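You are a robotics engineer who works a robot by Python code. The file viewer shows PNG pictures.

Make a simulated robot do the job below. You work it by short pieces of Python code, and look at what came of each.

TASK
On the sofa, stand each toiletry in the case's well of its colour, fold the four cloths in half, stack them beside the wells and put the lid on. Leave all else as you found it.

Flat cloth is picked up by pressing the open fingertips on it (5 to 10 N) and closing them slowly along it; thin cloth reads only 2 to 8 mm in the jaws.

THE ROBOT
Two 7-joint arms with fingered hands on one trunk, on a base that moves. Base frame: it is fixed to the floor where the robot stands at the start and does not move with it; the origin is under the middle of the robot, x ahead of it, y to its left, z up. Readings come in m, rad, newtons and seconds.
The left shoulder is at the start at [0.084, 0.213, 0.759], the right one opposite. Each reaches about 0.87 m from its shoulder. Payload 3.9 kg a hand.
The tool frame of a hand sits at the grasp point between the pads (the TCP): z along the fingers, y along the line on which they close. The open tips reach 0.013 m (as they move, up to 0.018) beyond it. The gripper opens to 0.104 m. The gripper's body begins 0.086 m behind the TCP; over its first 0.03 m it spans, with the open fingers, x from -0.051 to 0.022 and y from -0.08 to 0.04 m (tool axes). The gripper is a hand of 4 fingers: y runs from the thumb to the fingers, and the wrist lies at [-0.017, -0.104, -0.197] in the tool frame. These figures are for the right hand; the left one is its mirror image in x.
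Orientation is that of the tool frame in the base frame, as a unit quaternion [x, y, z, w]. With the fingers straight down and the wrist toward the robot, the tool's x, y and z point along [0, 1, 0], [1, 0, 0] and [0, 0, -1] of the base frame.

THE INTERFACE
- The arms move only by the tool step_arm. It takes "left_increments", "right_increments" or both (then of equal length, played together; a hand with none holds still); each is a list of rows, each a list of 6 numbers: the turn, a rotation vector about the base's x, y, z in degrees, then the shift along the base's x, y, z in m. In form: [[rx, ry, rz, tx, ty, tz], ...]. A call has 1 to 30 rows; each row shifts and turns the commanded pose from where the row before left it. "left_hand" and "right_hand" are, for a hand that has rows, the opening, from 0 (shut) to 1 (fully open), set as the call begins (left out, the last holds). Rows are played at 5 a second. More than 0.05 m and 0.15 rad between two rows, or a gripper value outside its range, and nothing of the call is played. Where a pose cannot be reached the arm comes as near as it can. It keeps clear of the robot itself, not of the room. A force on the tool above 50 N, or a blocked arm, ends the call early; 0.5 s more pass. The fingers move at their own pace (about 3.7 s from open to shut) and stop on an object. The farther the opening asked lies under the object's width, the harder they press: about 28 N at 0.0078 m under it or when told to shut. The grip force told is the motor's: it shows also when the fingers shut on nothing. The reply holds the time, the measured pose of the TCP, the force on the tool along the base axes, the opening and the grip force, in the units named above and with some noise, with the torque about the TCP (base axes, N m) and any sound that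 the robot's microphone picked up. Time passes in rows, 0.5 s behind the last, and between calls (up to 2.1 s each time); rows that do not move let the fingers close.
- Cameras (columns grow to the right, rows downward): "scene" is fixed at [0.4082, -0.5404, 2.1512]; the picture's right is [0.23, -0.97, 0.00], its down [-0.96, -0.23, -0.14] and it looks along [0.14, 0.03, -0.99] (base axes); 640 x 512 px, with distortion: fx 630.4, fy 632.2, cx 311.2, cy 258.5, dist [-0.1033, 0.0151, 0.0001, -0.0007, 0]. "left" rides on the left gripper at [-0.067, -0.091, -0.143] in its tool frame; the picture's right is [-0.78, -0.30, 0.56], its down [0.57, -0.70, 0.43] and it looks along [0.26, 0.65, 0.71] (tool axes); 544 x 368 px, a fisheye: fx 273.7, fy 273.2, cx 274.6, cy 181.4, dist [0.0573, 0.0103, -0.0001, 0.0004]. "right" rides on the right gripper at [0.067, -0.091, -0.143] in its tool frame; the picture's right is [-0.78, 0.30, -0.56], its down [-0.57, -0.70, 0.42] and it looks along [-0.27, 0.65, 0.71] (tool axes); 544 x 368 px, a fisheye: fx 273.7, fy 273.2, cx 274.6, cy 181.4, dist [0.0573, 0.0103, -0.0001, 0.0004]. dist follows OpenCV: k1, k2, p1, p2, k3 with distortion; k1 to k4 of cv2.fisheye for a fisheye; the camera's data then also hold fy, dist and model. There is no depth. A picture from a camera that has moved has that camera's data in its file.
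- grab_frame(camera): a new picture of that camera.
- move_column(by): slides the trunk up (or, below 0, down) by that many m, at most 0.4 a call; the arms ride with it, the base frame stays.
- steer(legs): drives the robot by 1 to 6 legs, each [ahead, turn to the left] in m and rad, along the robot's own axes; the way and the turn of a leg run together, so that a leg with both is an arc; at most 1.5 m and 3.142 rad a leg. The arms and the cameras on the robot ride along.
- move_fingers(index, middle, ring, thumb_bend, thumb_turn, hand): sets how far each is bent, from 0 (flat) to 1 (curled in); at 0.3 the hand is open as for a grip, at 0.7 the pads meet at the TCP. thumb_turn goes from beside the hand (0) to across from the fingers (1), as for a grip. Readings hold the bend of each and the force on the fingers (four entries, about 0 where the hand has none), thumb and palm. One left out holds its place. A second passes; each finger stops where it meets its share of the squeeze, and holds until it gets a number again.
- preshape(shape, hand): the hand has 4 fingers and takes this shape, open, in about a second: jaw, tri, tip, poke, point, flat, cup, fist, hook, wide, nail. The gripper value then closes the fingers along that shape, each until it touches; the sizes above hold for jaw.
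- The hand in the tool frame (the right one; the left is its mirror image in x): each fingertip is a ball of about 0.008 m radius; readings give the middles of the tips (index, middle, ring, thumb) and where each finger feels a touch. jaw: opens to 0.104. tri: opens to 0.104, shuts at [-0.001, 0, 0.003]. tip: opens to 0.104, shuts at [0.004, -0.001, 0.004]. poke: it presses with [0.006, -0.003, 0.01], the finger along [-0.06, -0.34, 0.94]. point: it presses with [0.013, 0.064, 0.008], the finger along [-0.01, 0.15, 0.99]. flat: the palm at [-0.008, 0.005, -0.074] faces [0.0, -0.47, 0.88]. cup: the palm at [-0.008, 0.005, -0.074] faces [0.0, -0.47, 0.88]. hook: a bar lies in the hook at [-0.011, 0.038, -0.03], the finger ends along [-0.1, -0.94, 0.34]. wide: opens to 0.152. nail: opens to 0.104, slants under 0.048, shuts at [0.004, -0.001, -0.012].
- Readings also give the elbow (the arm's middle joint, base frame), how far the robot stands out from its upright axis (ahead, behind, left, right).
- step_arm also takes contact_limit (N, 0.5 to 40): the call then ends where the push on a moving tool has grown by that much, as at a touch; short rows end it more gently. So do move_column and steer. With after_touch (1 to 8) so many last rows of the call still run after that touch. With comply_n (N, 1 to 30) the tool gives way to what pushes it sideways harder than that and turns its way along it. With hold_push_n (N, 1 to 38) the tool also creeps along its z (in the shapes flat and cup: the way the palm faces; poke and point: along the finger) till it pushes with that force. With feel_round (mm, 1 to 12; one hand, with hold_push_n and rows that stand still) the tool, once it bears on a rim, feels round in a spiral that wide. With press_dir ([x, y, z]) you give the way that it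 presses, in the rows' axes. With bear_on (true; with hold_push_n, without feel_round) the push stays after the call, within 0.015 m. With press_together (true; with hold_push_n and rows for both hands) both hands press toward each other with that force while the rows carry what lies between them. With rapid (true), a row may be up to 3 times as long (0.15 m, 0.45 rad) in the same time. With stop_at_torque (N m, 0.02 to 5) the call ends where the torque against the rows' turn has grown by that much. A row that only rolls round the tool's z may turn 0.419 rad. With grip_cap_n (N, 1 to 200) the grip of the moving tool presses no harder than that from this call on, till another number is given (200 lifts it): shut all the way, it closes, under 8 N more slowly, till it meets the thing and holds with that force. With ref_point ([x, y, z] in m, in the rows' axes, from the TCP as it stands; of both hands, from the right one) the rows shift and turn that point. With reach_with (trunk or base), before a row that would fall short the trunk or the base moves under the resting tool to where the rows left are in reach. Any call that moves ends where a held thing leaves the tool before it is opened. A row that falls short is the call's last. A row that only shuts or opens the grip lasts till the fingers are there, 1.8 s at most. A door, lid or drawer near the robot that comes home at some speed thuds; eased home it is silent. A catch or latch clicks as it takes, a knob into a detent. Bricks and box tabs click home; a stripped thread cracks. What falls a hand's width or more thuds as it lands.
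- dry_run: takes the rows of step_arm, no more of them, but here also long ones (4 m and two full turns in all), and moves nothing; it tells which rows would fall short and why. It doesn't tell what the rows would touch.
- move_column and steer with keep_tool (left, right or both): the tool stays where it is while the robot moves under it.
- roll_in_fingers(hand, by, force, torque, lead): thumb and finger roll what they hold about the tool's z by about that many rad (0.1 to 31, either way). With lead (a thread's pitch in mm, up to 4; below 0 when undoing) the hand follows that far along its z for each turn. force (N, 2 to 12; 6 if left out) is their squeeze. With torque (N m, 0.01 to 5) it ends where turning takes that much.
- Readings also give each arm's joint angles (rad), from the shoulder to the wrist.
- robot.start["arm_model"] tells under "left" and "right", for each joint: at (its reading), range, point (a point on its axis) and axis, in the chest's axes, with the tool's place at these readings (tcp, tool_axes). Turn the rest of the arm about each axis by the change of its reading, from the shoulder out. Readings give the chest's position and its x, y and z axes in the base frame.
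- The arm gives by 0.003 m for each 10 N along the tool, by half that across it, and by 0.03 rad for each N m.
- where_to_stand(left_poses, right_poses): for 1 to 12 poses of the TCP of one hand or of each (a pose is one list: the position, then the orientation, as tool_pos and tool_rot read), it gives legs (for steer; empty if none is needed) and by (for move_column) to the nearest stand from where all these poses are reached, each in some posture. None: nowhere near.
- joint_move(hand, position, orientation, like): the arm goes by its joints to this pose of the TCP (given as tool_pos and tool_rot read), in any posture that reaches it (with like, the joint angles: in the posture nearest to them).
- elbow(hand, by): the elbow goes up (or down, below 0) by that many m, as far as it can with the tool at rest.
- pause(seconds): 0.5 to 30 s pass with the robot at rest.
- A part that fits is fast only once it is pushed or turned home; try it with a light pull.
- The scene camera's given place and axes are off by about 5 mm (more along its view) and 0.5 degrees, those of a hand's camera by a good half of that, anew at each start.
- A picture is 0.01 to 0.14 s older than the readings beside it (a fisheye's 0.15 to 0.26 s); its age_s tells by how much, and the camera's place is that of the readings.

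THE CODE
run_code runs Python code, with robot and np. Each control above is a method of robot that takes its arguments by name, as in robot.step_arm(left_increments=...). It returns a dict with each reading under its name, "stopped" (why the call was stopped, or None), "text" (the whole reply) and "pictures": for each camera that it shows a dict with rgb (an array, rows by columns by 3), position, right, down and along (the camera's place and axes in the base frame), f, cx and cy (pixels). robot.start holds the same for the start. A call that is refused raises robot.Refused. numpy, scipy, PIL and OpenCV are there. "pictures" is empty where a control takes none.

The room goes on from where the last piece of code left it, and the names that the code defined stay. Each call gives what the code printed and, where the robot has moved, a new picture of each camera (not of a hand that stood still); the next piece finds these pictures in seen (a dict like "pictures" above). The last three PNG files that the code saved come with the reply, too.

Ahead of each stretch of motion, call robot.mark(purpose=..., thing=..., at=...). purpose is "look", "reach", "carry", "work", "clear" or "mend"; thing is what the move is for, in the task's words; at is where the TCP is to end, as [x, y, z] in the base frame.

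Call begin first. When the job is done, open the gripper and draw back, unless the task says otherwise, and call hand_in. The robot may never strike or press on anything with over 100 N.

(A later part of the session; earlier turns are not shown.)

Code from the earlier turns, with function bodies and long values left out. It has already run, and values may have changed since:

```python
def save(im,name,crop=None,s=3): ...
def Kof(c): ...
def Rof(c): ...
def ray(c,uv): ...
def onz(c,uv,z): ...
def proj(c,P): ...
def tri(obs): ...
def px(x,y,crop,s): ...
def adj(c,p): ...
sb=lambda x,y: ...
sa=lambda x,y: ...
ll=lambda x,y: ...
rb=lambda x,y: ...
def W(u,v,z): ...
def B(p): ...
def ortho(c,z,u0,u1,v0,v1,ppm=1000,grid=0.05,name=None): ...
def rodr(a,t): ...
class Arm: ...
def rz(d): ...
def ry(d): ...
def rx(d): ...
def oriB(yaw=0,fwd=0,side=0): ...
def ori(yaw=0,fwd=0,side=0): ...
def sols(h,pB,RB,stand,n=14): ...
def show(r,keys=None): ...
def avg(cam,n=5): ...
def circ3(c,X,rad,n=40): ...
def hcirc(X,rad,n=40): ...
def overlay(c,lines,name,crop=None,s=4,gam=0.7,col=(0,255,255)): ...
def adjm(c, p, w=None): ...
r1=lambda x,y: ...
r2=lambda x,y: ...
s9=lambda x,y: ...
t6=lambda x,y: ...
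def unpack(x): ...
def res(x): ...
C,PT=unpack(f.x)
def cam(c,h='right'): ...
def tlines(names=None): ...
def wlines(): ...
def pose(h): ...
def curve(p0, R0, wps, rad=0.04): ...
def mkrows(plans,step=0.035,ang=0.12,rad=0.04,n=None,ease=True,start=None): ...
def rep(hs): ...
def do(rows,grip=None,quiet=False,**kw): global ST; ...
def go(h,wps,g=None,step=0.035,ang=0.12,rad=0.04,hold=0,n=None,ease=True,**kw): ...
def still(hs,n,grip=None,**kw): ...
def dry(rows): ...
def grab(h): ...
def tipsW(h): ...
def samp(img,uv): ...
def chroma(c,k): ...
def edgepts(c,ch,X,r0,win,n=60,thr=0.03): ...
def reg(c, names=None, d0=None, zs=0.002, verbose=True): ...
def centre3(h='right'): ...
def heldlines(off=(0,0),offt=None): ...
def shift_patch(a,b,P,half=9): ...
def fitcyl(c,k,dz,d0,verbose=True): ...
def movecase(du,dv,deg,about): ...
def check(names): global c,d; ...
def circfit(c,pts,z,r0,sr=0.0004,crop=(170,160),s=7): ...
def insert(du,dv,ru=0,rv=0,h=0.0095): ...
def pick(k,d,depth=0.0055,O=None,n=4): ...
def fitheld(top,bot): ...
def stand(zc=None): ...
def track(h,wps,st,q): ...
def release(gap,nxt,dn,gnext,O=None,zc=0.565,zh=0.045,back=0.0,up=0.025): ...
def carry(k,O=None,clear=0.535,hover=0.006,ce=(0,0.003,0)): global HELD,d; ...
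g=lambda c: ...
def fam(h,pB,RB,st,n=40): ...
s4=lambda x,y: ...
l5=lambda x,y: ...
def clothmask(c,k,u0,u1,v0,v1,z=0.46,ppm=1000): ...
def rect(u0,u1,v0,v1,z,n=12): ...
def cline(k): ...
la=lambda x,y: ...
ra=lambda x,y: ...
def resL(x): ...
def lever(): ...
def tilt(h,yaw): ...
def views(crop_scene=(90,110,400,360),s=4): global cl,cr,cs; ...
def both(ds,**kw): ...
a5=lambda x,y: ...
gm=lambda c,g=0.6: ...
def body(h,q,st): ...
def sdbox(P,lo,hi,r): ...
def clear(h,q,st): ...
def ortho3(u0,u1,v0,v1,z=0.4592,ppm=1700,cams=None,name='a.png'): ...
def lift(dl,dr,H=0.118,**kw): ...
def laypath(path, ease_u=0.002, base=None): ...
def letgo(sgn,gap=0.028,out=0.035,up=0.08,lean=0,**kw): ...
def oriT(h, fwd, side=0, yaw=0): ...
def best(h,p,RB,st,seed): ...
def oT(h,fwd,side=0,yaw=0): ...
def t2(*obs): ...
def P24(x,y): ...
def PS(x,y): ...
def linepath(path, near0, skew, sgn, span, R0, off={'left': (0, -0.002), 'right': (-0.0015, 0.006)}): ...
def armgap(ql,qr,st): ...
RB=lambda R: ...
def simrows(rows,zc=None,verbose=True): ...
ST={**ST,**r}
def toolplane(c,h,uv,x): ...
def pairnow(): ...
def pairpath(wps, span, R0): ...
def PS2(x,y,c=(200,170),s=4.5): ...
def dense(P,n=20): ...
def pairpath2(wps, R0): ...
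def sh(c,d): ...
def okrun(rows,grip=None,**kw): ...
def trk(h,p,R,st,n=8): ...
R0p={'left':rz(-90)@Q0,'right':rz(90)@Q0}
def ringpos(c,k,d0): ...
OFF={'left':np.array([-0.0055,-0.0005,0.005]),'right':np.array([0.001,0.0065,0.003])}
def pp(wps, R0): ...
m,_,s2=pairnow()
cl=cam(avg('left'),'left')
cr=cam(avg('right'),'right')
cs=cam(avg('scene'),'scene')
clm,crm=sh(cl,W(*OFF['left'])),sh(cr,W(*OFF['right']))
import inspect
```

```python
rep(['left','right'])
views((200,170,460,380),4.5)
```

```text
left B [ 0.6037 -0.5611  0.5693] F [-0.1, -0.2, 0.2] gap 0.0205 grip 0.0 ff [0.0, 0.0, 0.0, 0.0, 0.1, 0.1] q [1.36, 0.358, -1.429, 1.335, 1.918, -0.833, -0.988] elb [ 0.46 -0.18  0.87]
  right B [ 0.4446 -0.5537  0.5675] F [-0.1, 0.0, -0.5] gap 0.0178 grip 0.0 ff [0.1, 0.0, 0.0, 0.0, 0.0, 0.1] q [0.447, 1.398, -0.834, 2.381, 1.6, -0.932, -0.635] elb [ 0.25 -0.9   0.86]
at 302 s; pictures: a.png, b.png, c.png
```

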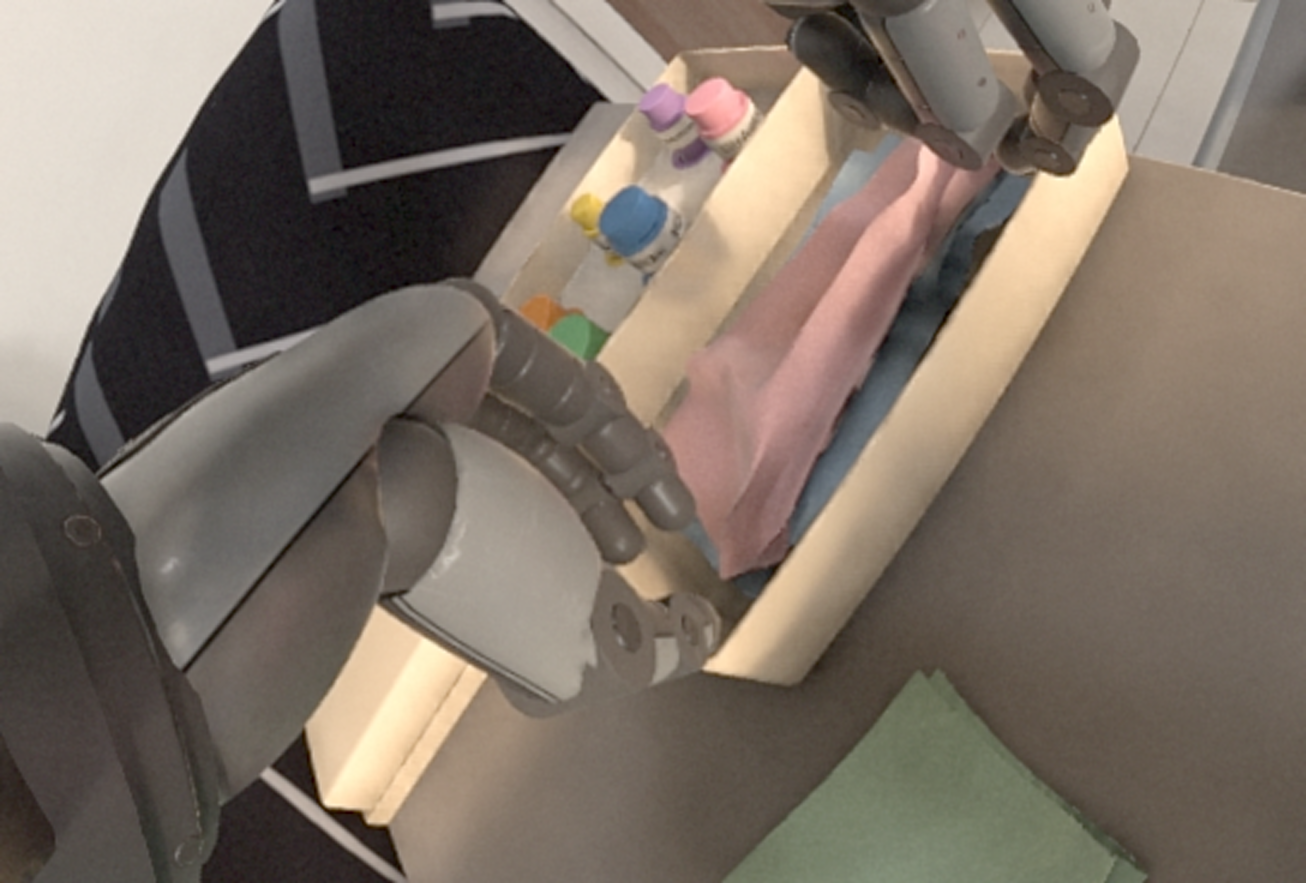

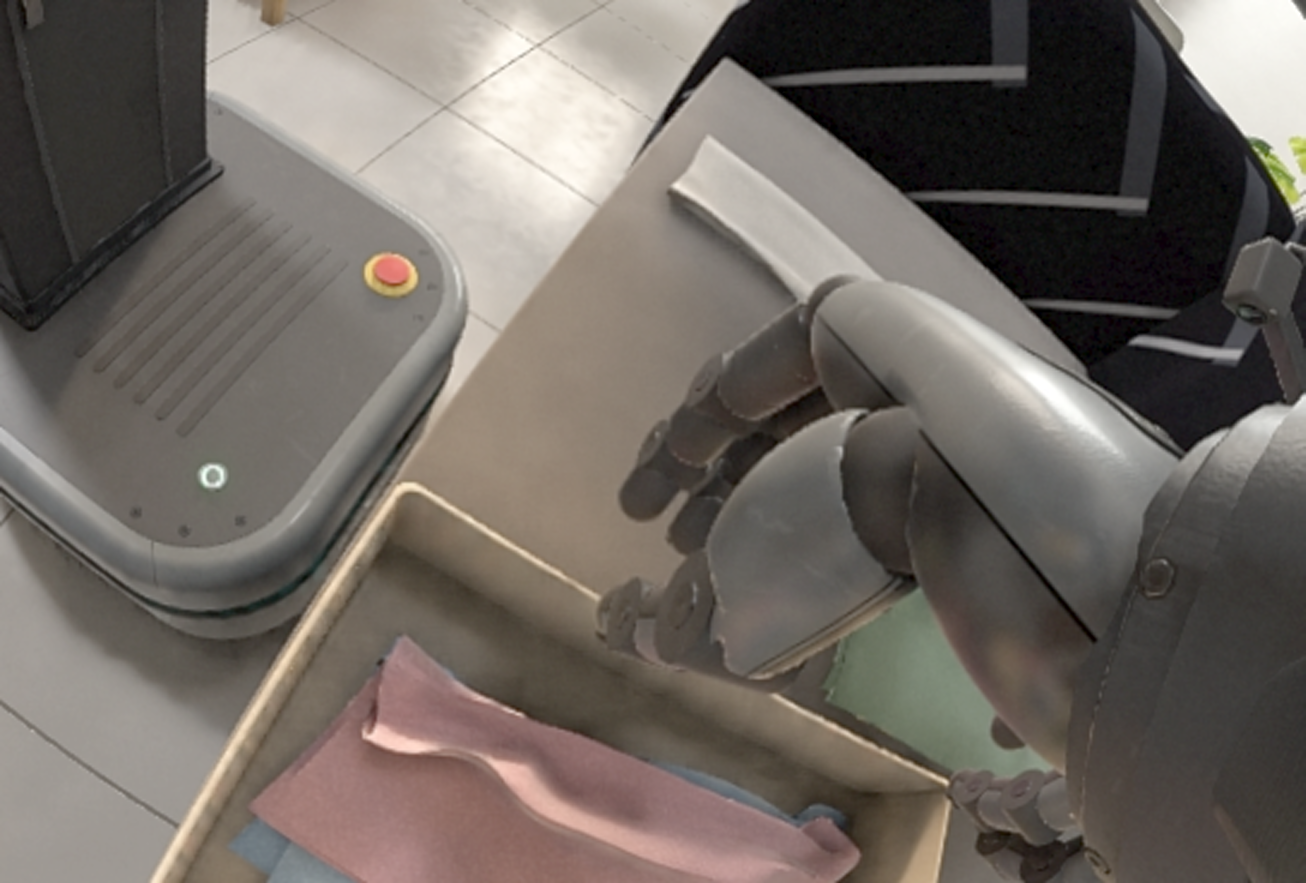

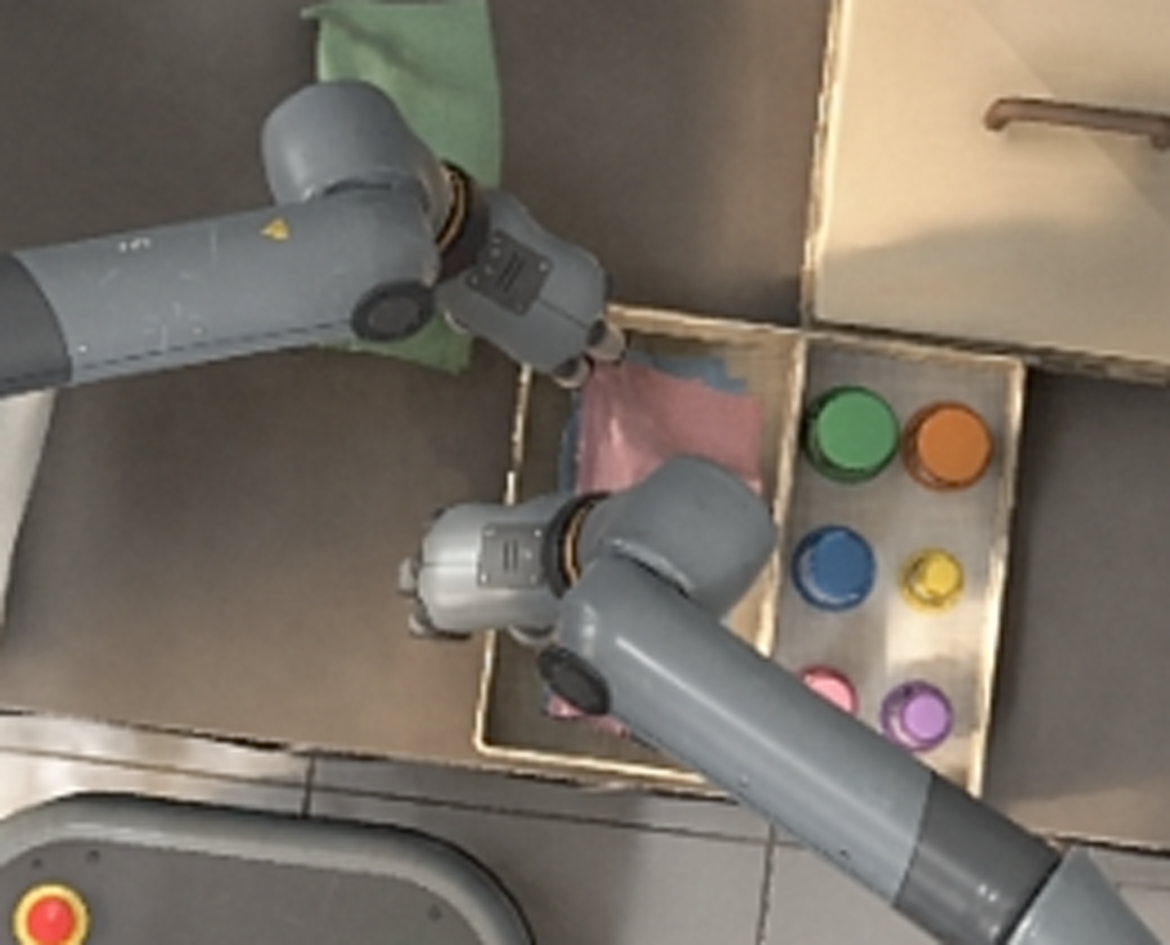

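```python
S0=cam(robot.start['pictures']['scene'],'scene')
im=ortho(gm(S0),0.459,0.34,0.93,-0.72,0.04,1500,0.05,'a.png')
CL=sh(cam(avg('left'),'left'),W(*OFF['left']));CR=sh(cam(avg('right'),'right'),W(*OFF['right']));Sc=cam(avg('scene',8),'scene')
ortho3(0.36,0.66,-0.73,-0.54,z=0.472,ppm=2600,cams=(Sc,CL,CR),name='b.png')
overlay(CR,[],'c.png',(70,240,400,368),4.5,0.6)
```

```text
at 302 s; pictures: a.png, b.png, c.png
```

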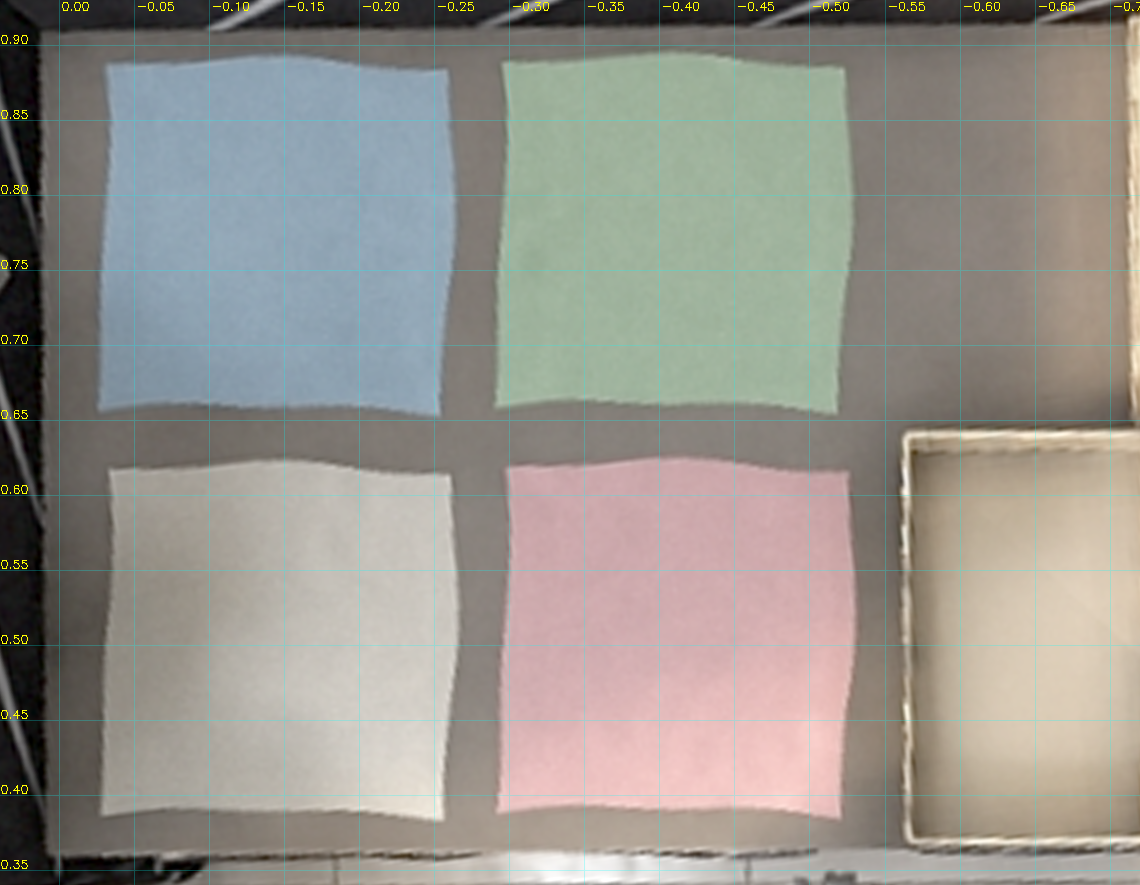

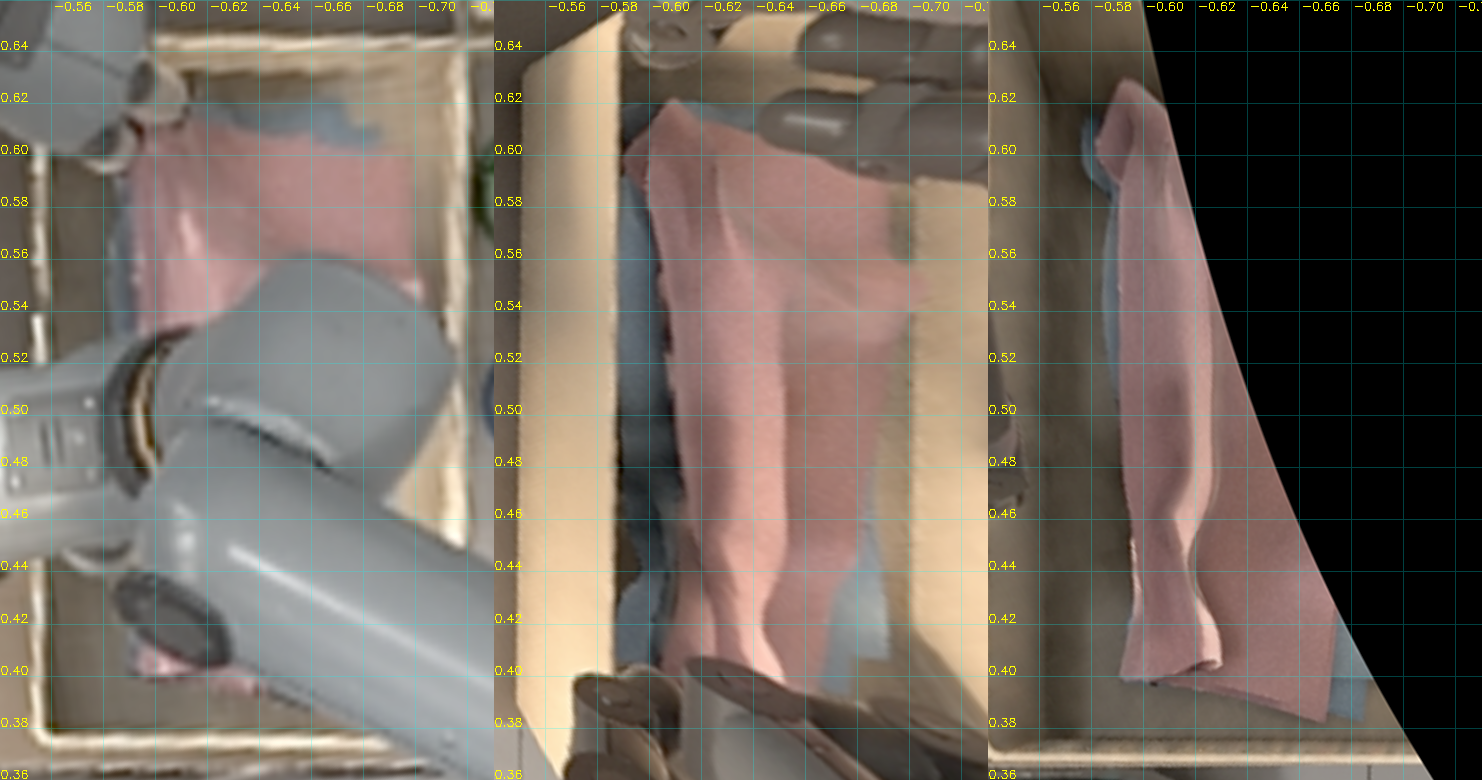

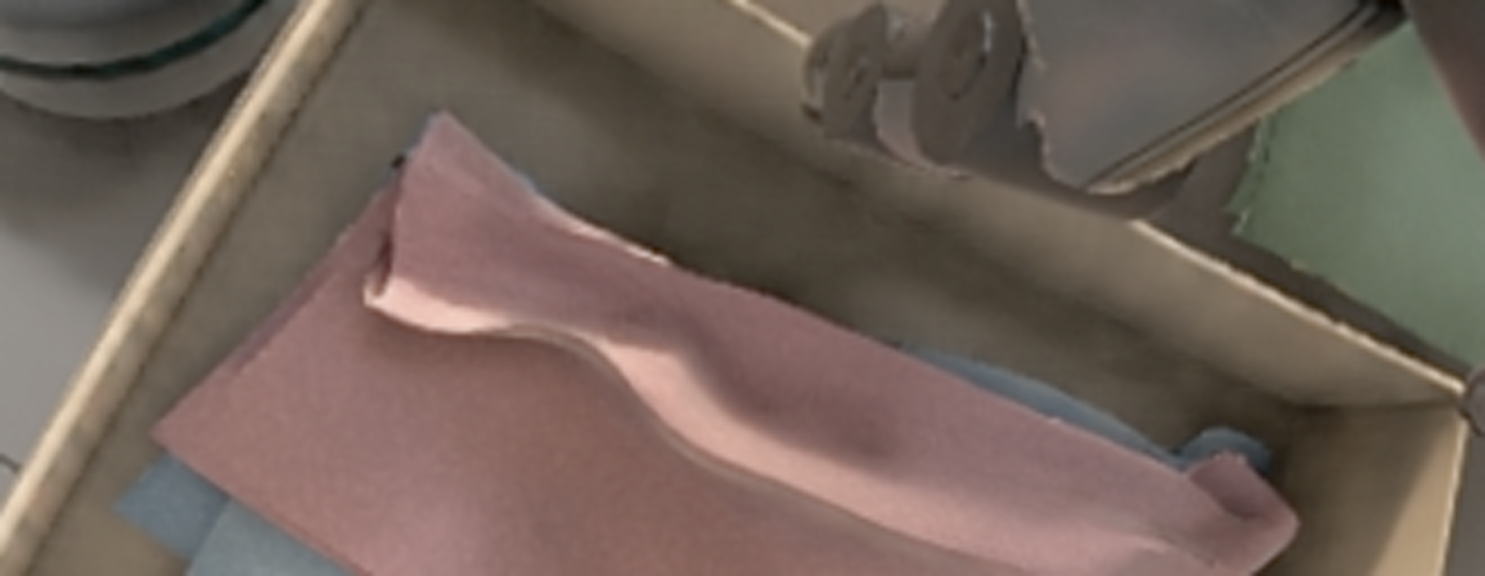

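```python
for h in('left','right'):
    print(h,[B(t).round(4) for t in tipsW(h)] if True else '', B(CL['position']).round(3),B(CR['position']).round(3))
print({k:v for k,v in ST.items() if 'finger' in k})
print({k:(B(v).round(4)) for k,v in PT.items()})
pl={'right':[(W(0.462,-0.62,0.575),ori(35,0,0)),(W(0.462,-0.655,0.54),ori(-5,0,0))],
    'left':[(W(0.595,-0.42,0.575),ori(-95,0,0)),(W(0.583,-0.27,0.535),ori(-85,0,0))]}
rows=mkrows(pl,step=0.035,ang=0.13)
print(len(rows['left']));simrows(rows)
print(robot.dry_run(left_increments=rows['left'],right_increments=rows['right'])['text'])
```

```text
left [array([ 0.5909, -0.5743,  0.5649]), array([ 0.6074, -0.5824,  0.5665]), array([ 0.6296, -0.5631,  0.626 ]), array([ 0.6109, -0.5452,  0.5665])] [ 0.57  -0.445  0.694] [ 0.39  -0.643  0.716]
right [array([ 0.4368, -0.536 ,  0.5631]), array([ 0.4549, -0.5364,  0.5621]), array([ 0.4795, -0.5574,  0.6194]), array([ 0.4448, -0.5713,  0.5652])] [ 0.57  -0.445  0.694] [ 0.39  -0.643  0.716]
{'left_finger_gap': 0.0205, 'left_finger forces': [0.0, 0.0, 0.0, 0.0, 0.1, 0.1], 'left_fingertips': [[-0.0073, 0.017, 0.0041], [0.0111, 0.0183, 0.0044], [0.0304, -0.0066, -0.0541], [0.0004, -0.0175, 0.0024]], 'right_finger_gap': 0.0178, 'right_finger forces': [0.1, 0.0, 0.0, 0.0, 0.0, 0.1], 'right_fingertips': [[0.0074, 0.0179, 0.0041], [-0.0107, 0.0175, 0.0036], [-0.0303, -0.0066, -0.0545], [-0.0004, -0.0175, 0.0032]]}
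{'pinkFL': array([ 0.6184, -0.2978,  0.4592]), 'pinkFR': array([ 0.6154, -0.5259,  0.4592]), 'pinkNR': array([ 0.3845, -0.5206,  0.4592]), 'pinkNL': array([ 0.3876, -0.2926,  0.4592]), 'greyFR': array([ 0.6134, -0.2608,  0.4592]), 'greyNR': array([ 0.3825, -0.2565,  0.4592]), 'greyFL': array([ 0.616 , -0.0335,  0.4592]), 'greenNL': array([ 0.6586, -0.291 ,  0.4592]), 'greenNR': array([ 0.6539, -0.5177,  0.4592]), 'greenFR': array([ 0.8853, -0.5231,  0.4592]), 'greenFL': array([ 0.888 , -0.2954,  0.4592]), 'blueNR': array([ 0.6533, -0.254 ,  0.4592]), 'blueFR': array([ 0.8825, -0.2583,  0.4592]), 'blueFL': array([ 0.8867, -0.0309,  0.4592]), 'blueNL': array([ 0.6562, -0.0261,  0.4592]), 'boardNR': array([ 0.3672, -1.0676,  0.4572]), 'boardFL': array([0.9086, 0.0139, 0.4572]), 'wgreen': array([ 0.5847, -0.7517,  0.4825]), 'worange': array([ 0.5842, -0.8099,  0.4825]), 'wblue': array([ 0.5048, -0.751 ,  0.4825]), 'wyellow': array([ 0.5044, -0.8092,  0.4825]), 'wpink': array([ 0.4247, -0.7504,  0.4825]), 'wpurple': array([ 0.424 , -0.8082,  0.4825]), 'caseFL': array([ 0.6384, -0.5587,  0.5178]), 'caseNL': array([ 0.3753, -0.5571,  0.518 ]), 'caseNR': array([ 0.3744, -0.8436,  0.5176]), 'lidFL': array([ 0.9083, -0.7197,  0.5066]), 'lidFR': array([ 0.91  , -1.0079,  0.503 ]), 'caseFR': array([ 0.6343, -0.8451,  0.5177]), 'tgreen': array([ 0.5678, -0.9002,  0.5088]), 'tblue': array([ 0.4813, -0.9174,  0.5288]), 'tpink': array([ 0.4049, -0.9008,  0.5255]), 'torange': array([ 0.5698, -0.9997,  0.5006]), 'hfootR': array([ 0.7776, -0.9138,  0.5102])}
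14
max err 0.0003 left clr (0.088, 'fore') right clr (0.199, 'upper') gap ((0.079, ('hand', 'hand')), 0) q end [ 1.19  1.18 -1.56  1.91  1.92 -0.61 -0.83] [-0.55 -0.17 -0.2   2.42 -0.18 -1.27 -0.04]
every row is in reach
left fingertips at the last pose, as now bent (base frame): [[0.604, -0.223, 0.531], [0.623, -0.22, 0.531], [0.637, -0.192, 0.589], [0.605, -0.187, 0.534]]
right fingertips at the last pose, as now bent (base frame): [[0.548, -0.593, 0.536], [0.547, -0.612, 0.536], [0.524, -0.631, 0.594], [0.512, -0.601, 0.537]]
at 302 s; pictures: scene
```

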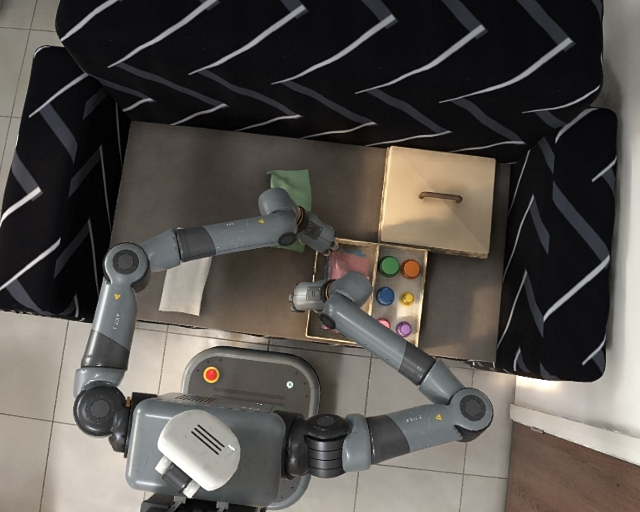

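```python
pl={'right':[(W(0.462,-0.615,0.572),ori(40,0,0)),(W(0.462,-0.655,0.535),ori(-3,0,-3))],
    'left':[(W(0.595,-0.42,0.575),ori(-95,0,0)),(W(0.580,-0.265,0.535),ori(-88,0,0))]}
rows=mkrows(pl,step=0.035,ang=0.13)
# whole stroke for the dry run
st0={'right':pl['right'][-1]}
r2=mkrows({'right':[(W(0.462,-0.655,0.489),ori(-3,0,-3)),(W(0.462,-0.588,0.495),ori(-5,0,8))]},step=0.02,start=st0)
t=robot.dry_run(right_increments=rows['right']+r2['right'])['text'];print(t)
if t.startswith('every row'):
    robot.mark(purpose='mend',thing='pink cloth',at=W(0.462,-0.655,0.535).tolist())
    r=okrun(rows,{'right':0.72,'left':0.31})
    print([B(t).round(4) for t in tipsW('right')])
    views((130,170,460,380),4)
```

```text
every row is in reach
right fingertips at the last pose, as now bent (base frame): [[0.541, -0.525, 0.492], [0.54, -0.544, 0.49], [0.518, -0.572, 0.545], [0.505, -0.534, 0.493]]
t 306.0 stopped None ["left joints allow a turn about the tool's z of: [2.793, -0.175]", "right joints allow a turn about the tool's z of: [0.524, -4.538]"]
  right B [ 0.4622 -0.6546  0.5351] F [0.0, 0.3, -0.4] gap 0.0775 grip 0.1 ff [0.0, 0.0, 0.0, 0.0, 0.0, 0.0] q [-0.548, 0.216, -0.284, 2.423, -0.136, -1.234, 0.276] elb [ 0.02 -0.67  0.65]
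  left B [ 0.58   -0.2644  0.5358] F [0.0, 0.0, 0.5] gap 0.0332 grip 0.0 ff [0.0, 0.1, 0.0, 0.0, 0.0, 0.1] q [1.189, 1.187, -1.548, 1.894, 1.979, -0.644, -0.927] elb [0.36 0.04 0.91]
[array([ 0.5089, -0.6459,  0.5302]), array([ 0.5061, -0.6683,  0.5317]), array([ 0.454 , -0.6819,  0.591 ]), array([ 0.4149, -0.6521,  0.5319])]
at 306 s; pictures: scene, right, left, a.png, b.png, c.png
```

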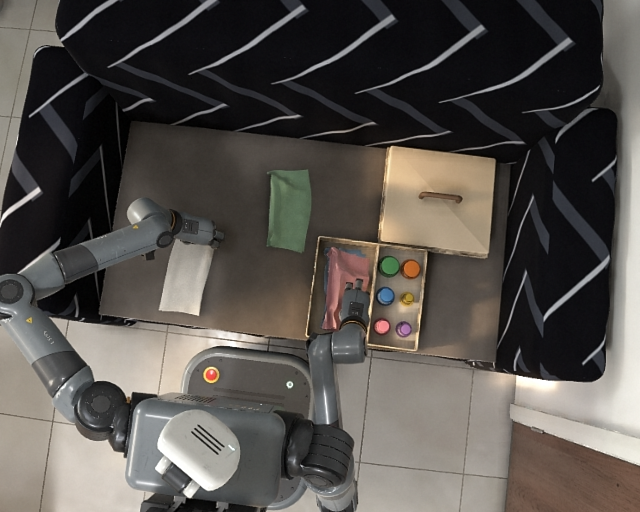

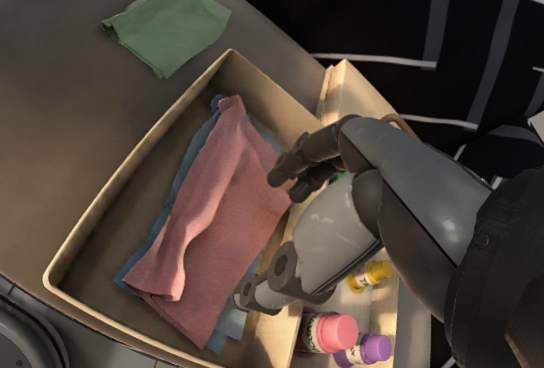

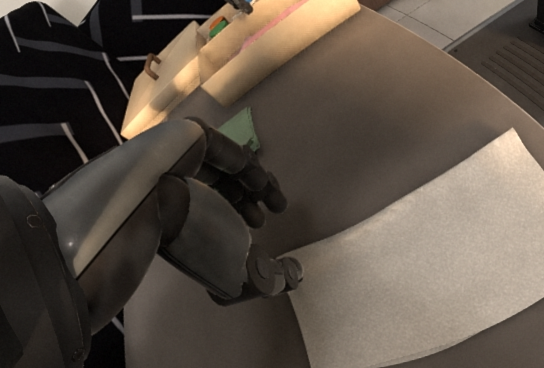

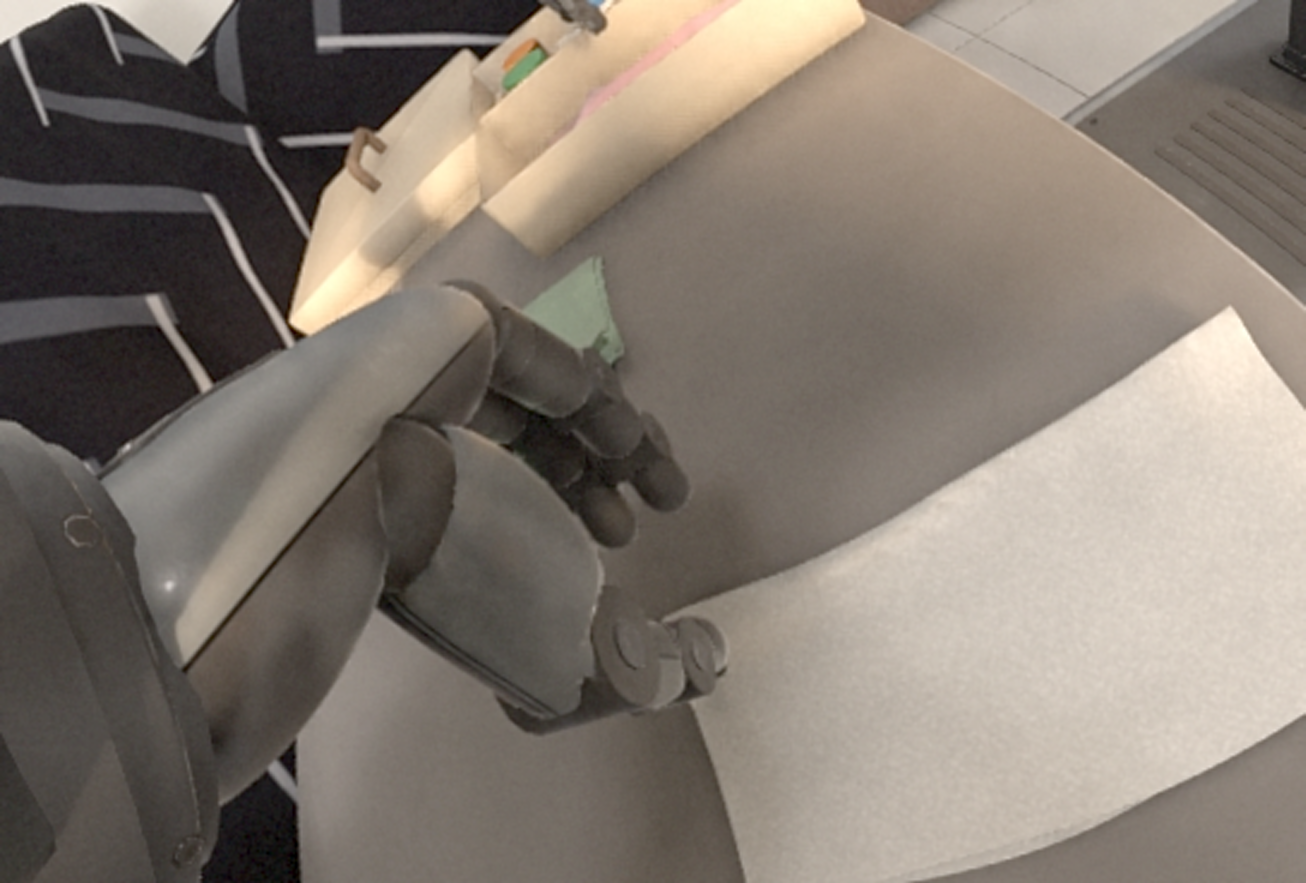

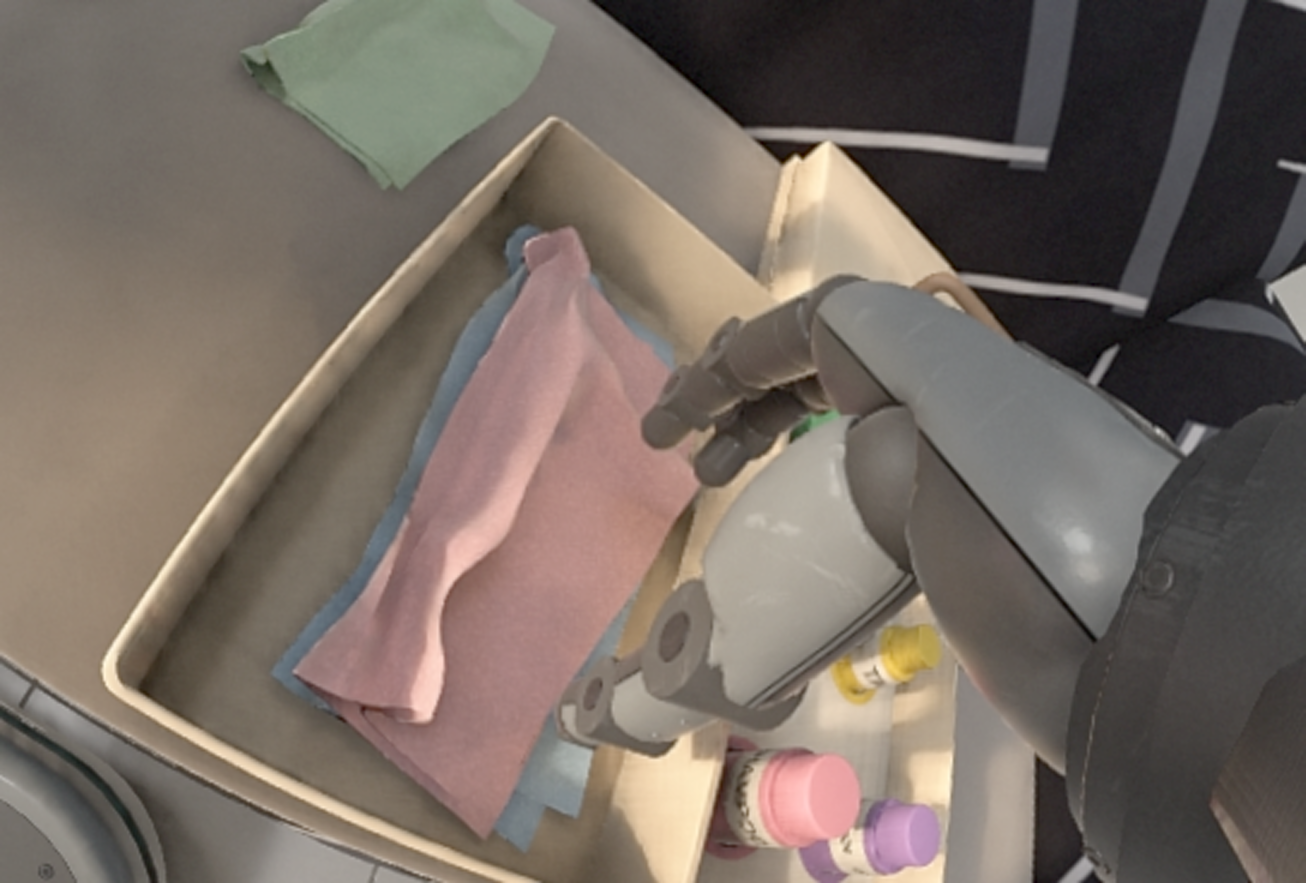

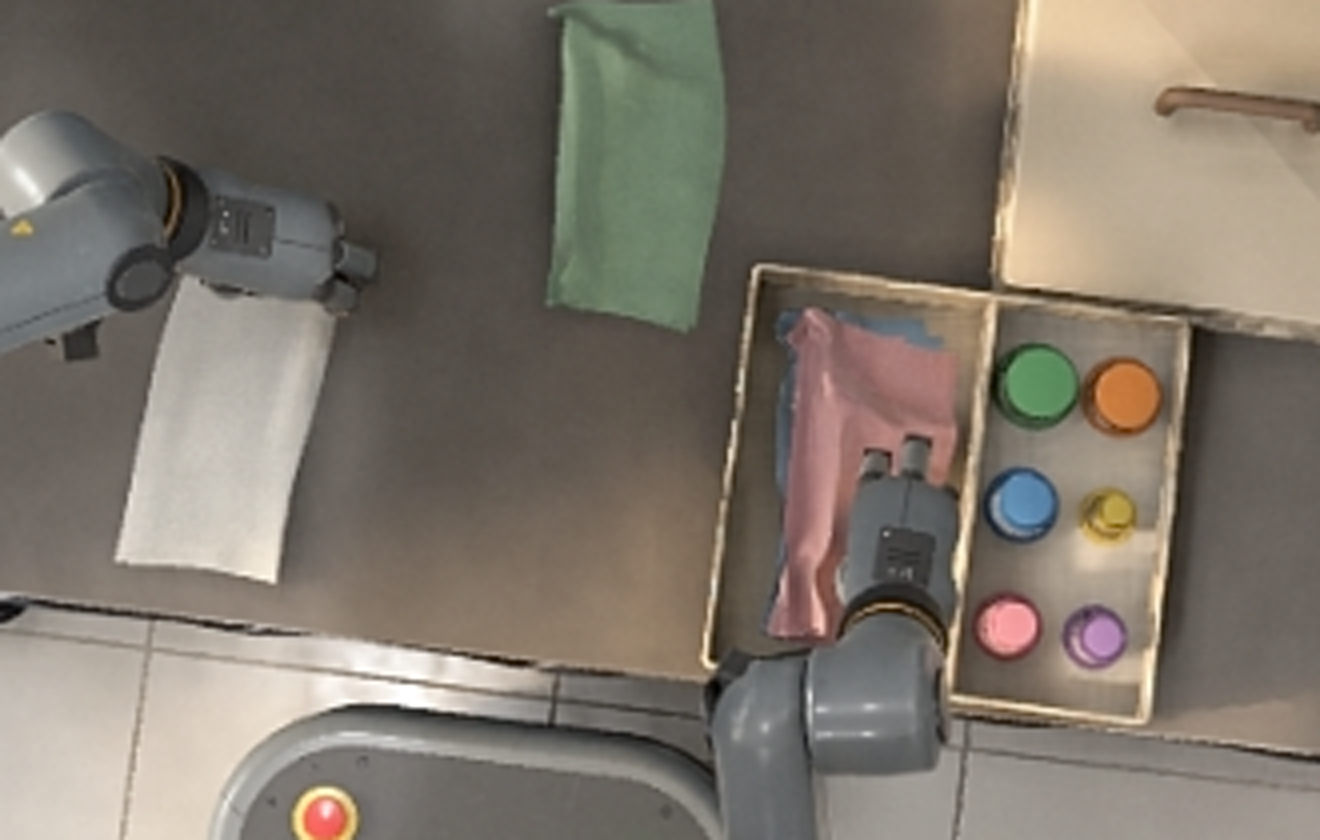

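```python
c2=cam(avg('right'),'right')
def px(x,y,s=2.4,o=(0,0)): return (o[0]+(x+.5)/s-.5,o[1]+(y+.5)/s-.5)
for n,uv in(('caseNL',px(108,678)),('caseFL',px(555,118))):
    print(n,B(onz(c2,np.array([uv]),0.518)).round(4),B(PT[n]))
for nm,a,b in(('crest',px(370,297,4.5,(70,240)),px(425,720)),('foldN',px(440,112,4.5,(70,240)),px(295,673)),('freeN',px(153,435,4.5,(70,240)),px(484,837)),('blueN',px(117,507,4.5,(70,240)),px(527,851)),('caseNL',px(405,483),px(108,678))):
    print(nm,t2((CR,a),(c2,b)))
rim=np.array([PT[k] for k in('caseFL','caseNL','caseNR','caseFR','caseFL')])
overlay(c2,[dense(rim)] ,'a.png',None,2.4,0.6)
Sc=cam(avg('scene',8),'scene')
ortho3(0.36,0.66,-0.73,-0.54,z=0.472,ppm=2600,cams=(Sc,c2,CR),name='b.png')
```

```text
caseNL [ 0.3733 -0.5554  0.518 ] [ 0.3753 -0.5571  0.518 ]
caseFL [ 0.6256 -0.5554  0.518 ] [ 0.6384 -0.5587  0.5178]
crest (array([ 0.4042, -0.6292,  0.485 ]), [0.0004, 0.0004])
foldN (array([ 0.3996, -0.592 ,  0.4766]), [0.0007, 0.0007])
freeN (array([ 0.382 , -0.6713,  0.4551]), [0.0002, 0.0002])
blueN (array([ 0.3826, -0.6857,  0.4594]), [0.0003, 0.0003])
caseNL (array([ 0.3729, -0.5538,  0.5063]), [0.0004, 0.0004])
at 306 s; pictures: a.png, b.png
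```

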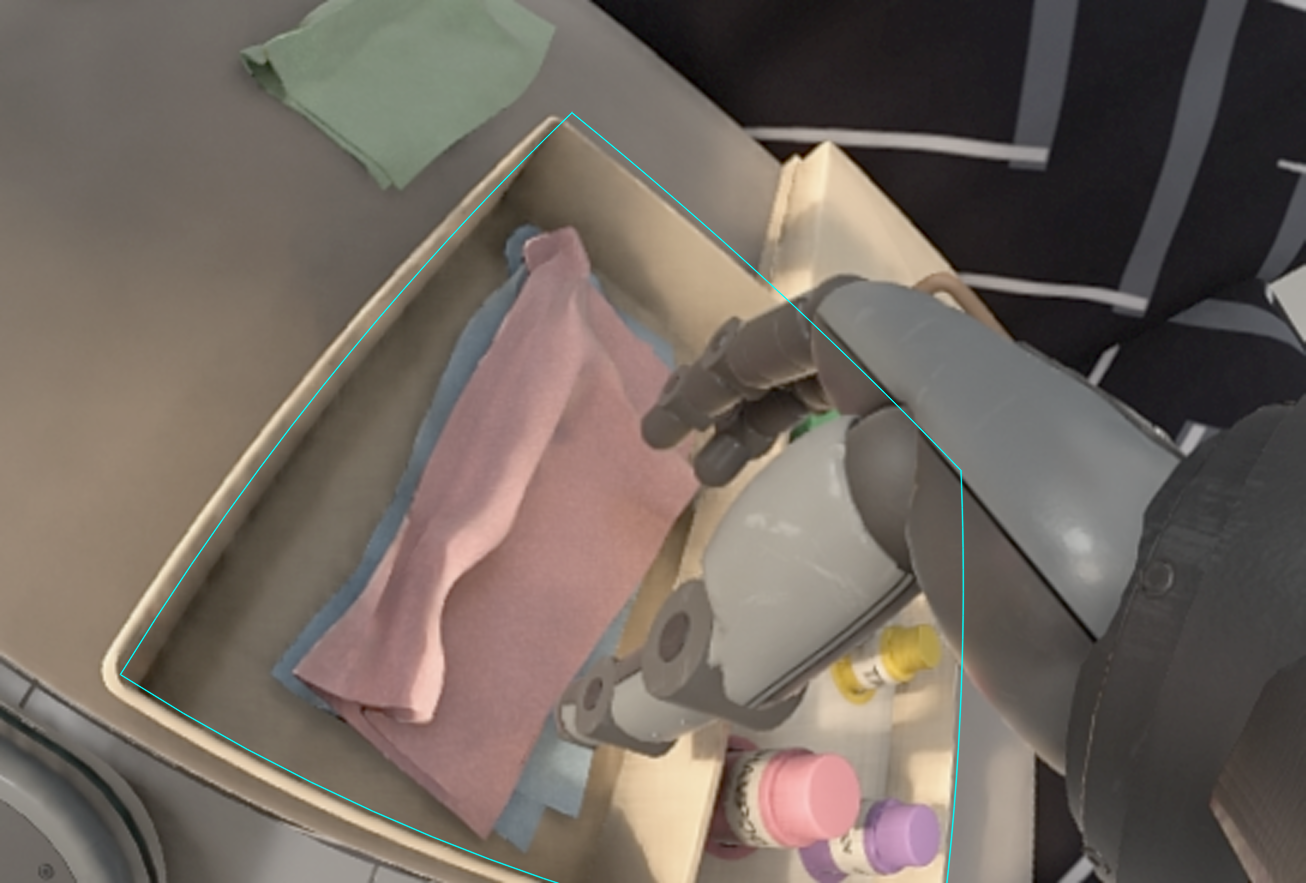

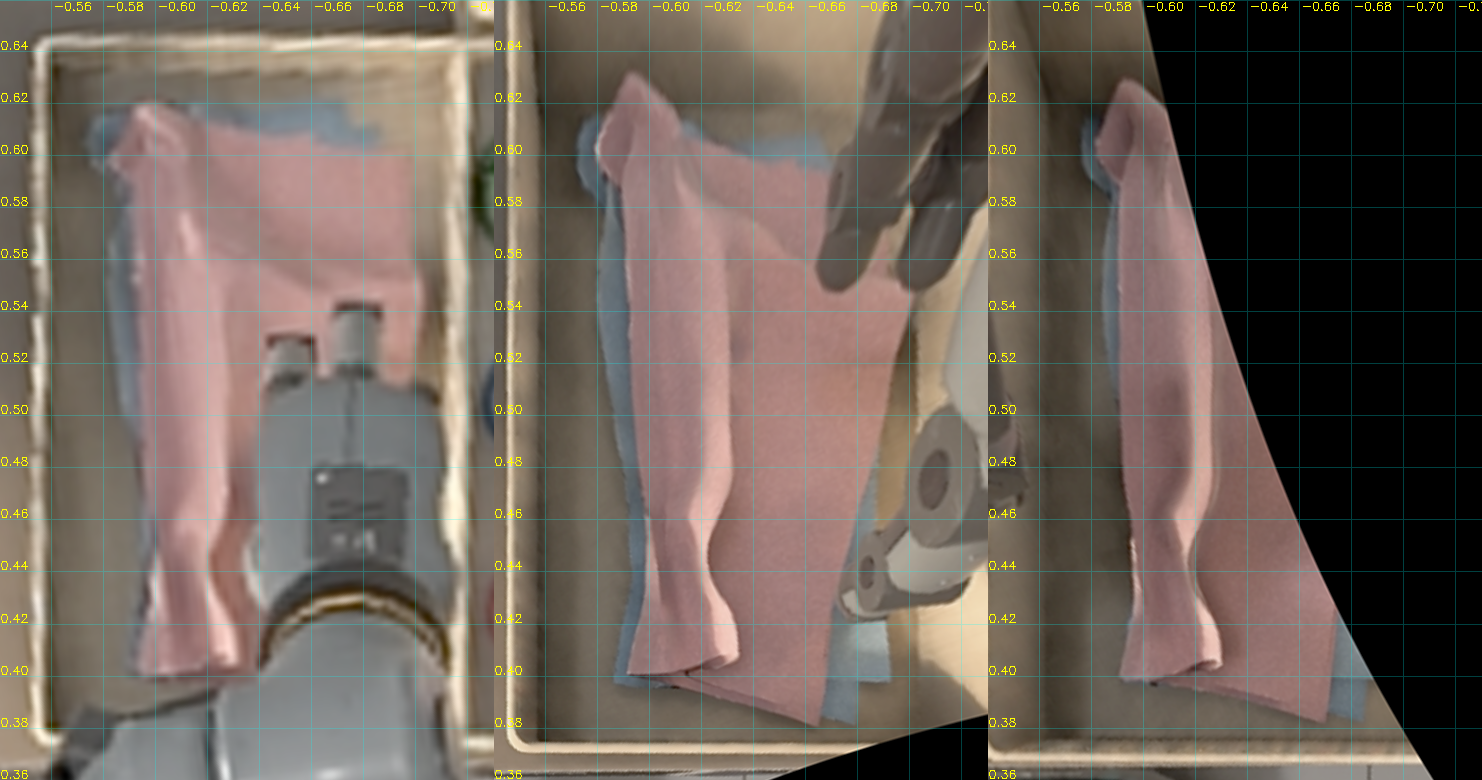

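```python
robot.mark(purpose='mend',thing='pink cloth',at=W(0.462,-0.584,0.50).tolist())
wp=[(W(0.462,-0.654,0.492),ori(-3,0,-3)),(W(0.462,-0.625,0.495),ori(-4,0,2)),(W(0.462,-0.60,0.498),ori(-5,0,6)),(W(0.462,-0.584,0.498),ori(-6,0,8))]
rows=mkrows({'right':wp},step=0.011,ang=0.08,rad=0.012)
r=okrun(rows)
print([B(t).round(4) for t in tipsW('right')])
views((200,170,460,380),4.5)
```

```text
t 308.8 stopped None ["right joints allow a turn about the tool's z of: [0.524, -5.411]"]
  right B [ 0.4619 -0.5838  0.4982] F [0.0, -0.3, -0.8] gap 0.0524 grip 0.1 ff [0.1, 0.1, 0.0, 0.1, 0.0, 0.0] q [-0.557, 0.237, -0.428, 2.325, -0.15, -1.105, 0.51] elb [ 0.02 -0.67  0.66]
[array([ 0.4961, -0.5765,  0.4951]), array([ 0.4936, -0.5976,  0.4926]), array([ 0.4522, -0.621 ,  0.5525]), array([ 0.4278, -0.5781,  0.4959])]
at 309 s; pictures: scene, right, a.png, b.png, c.png
```

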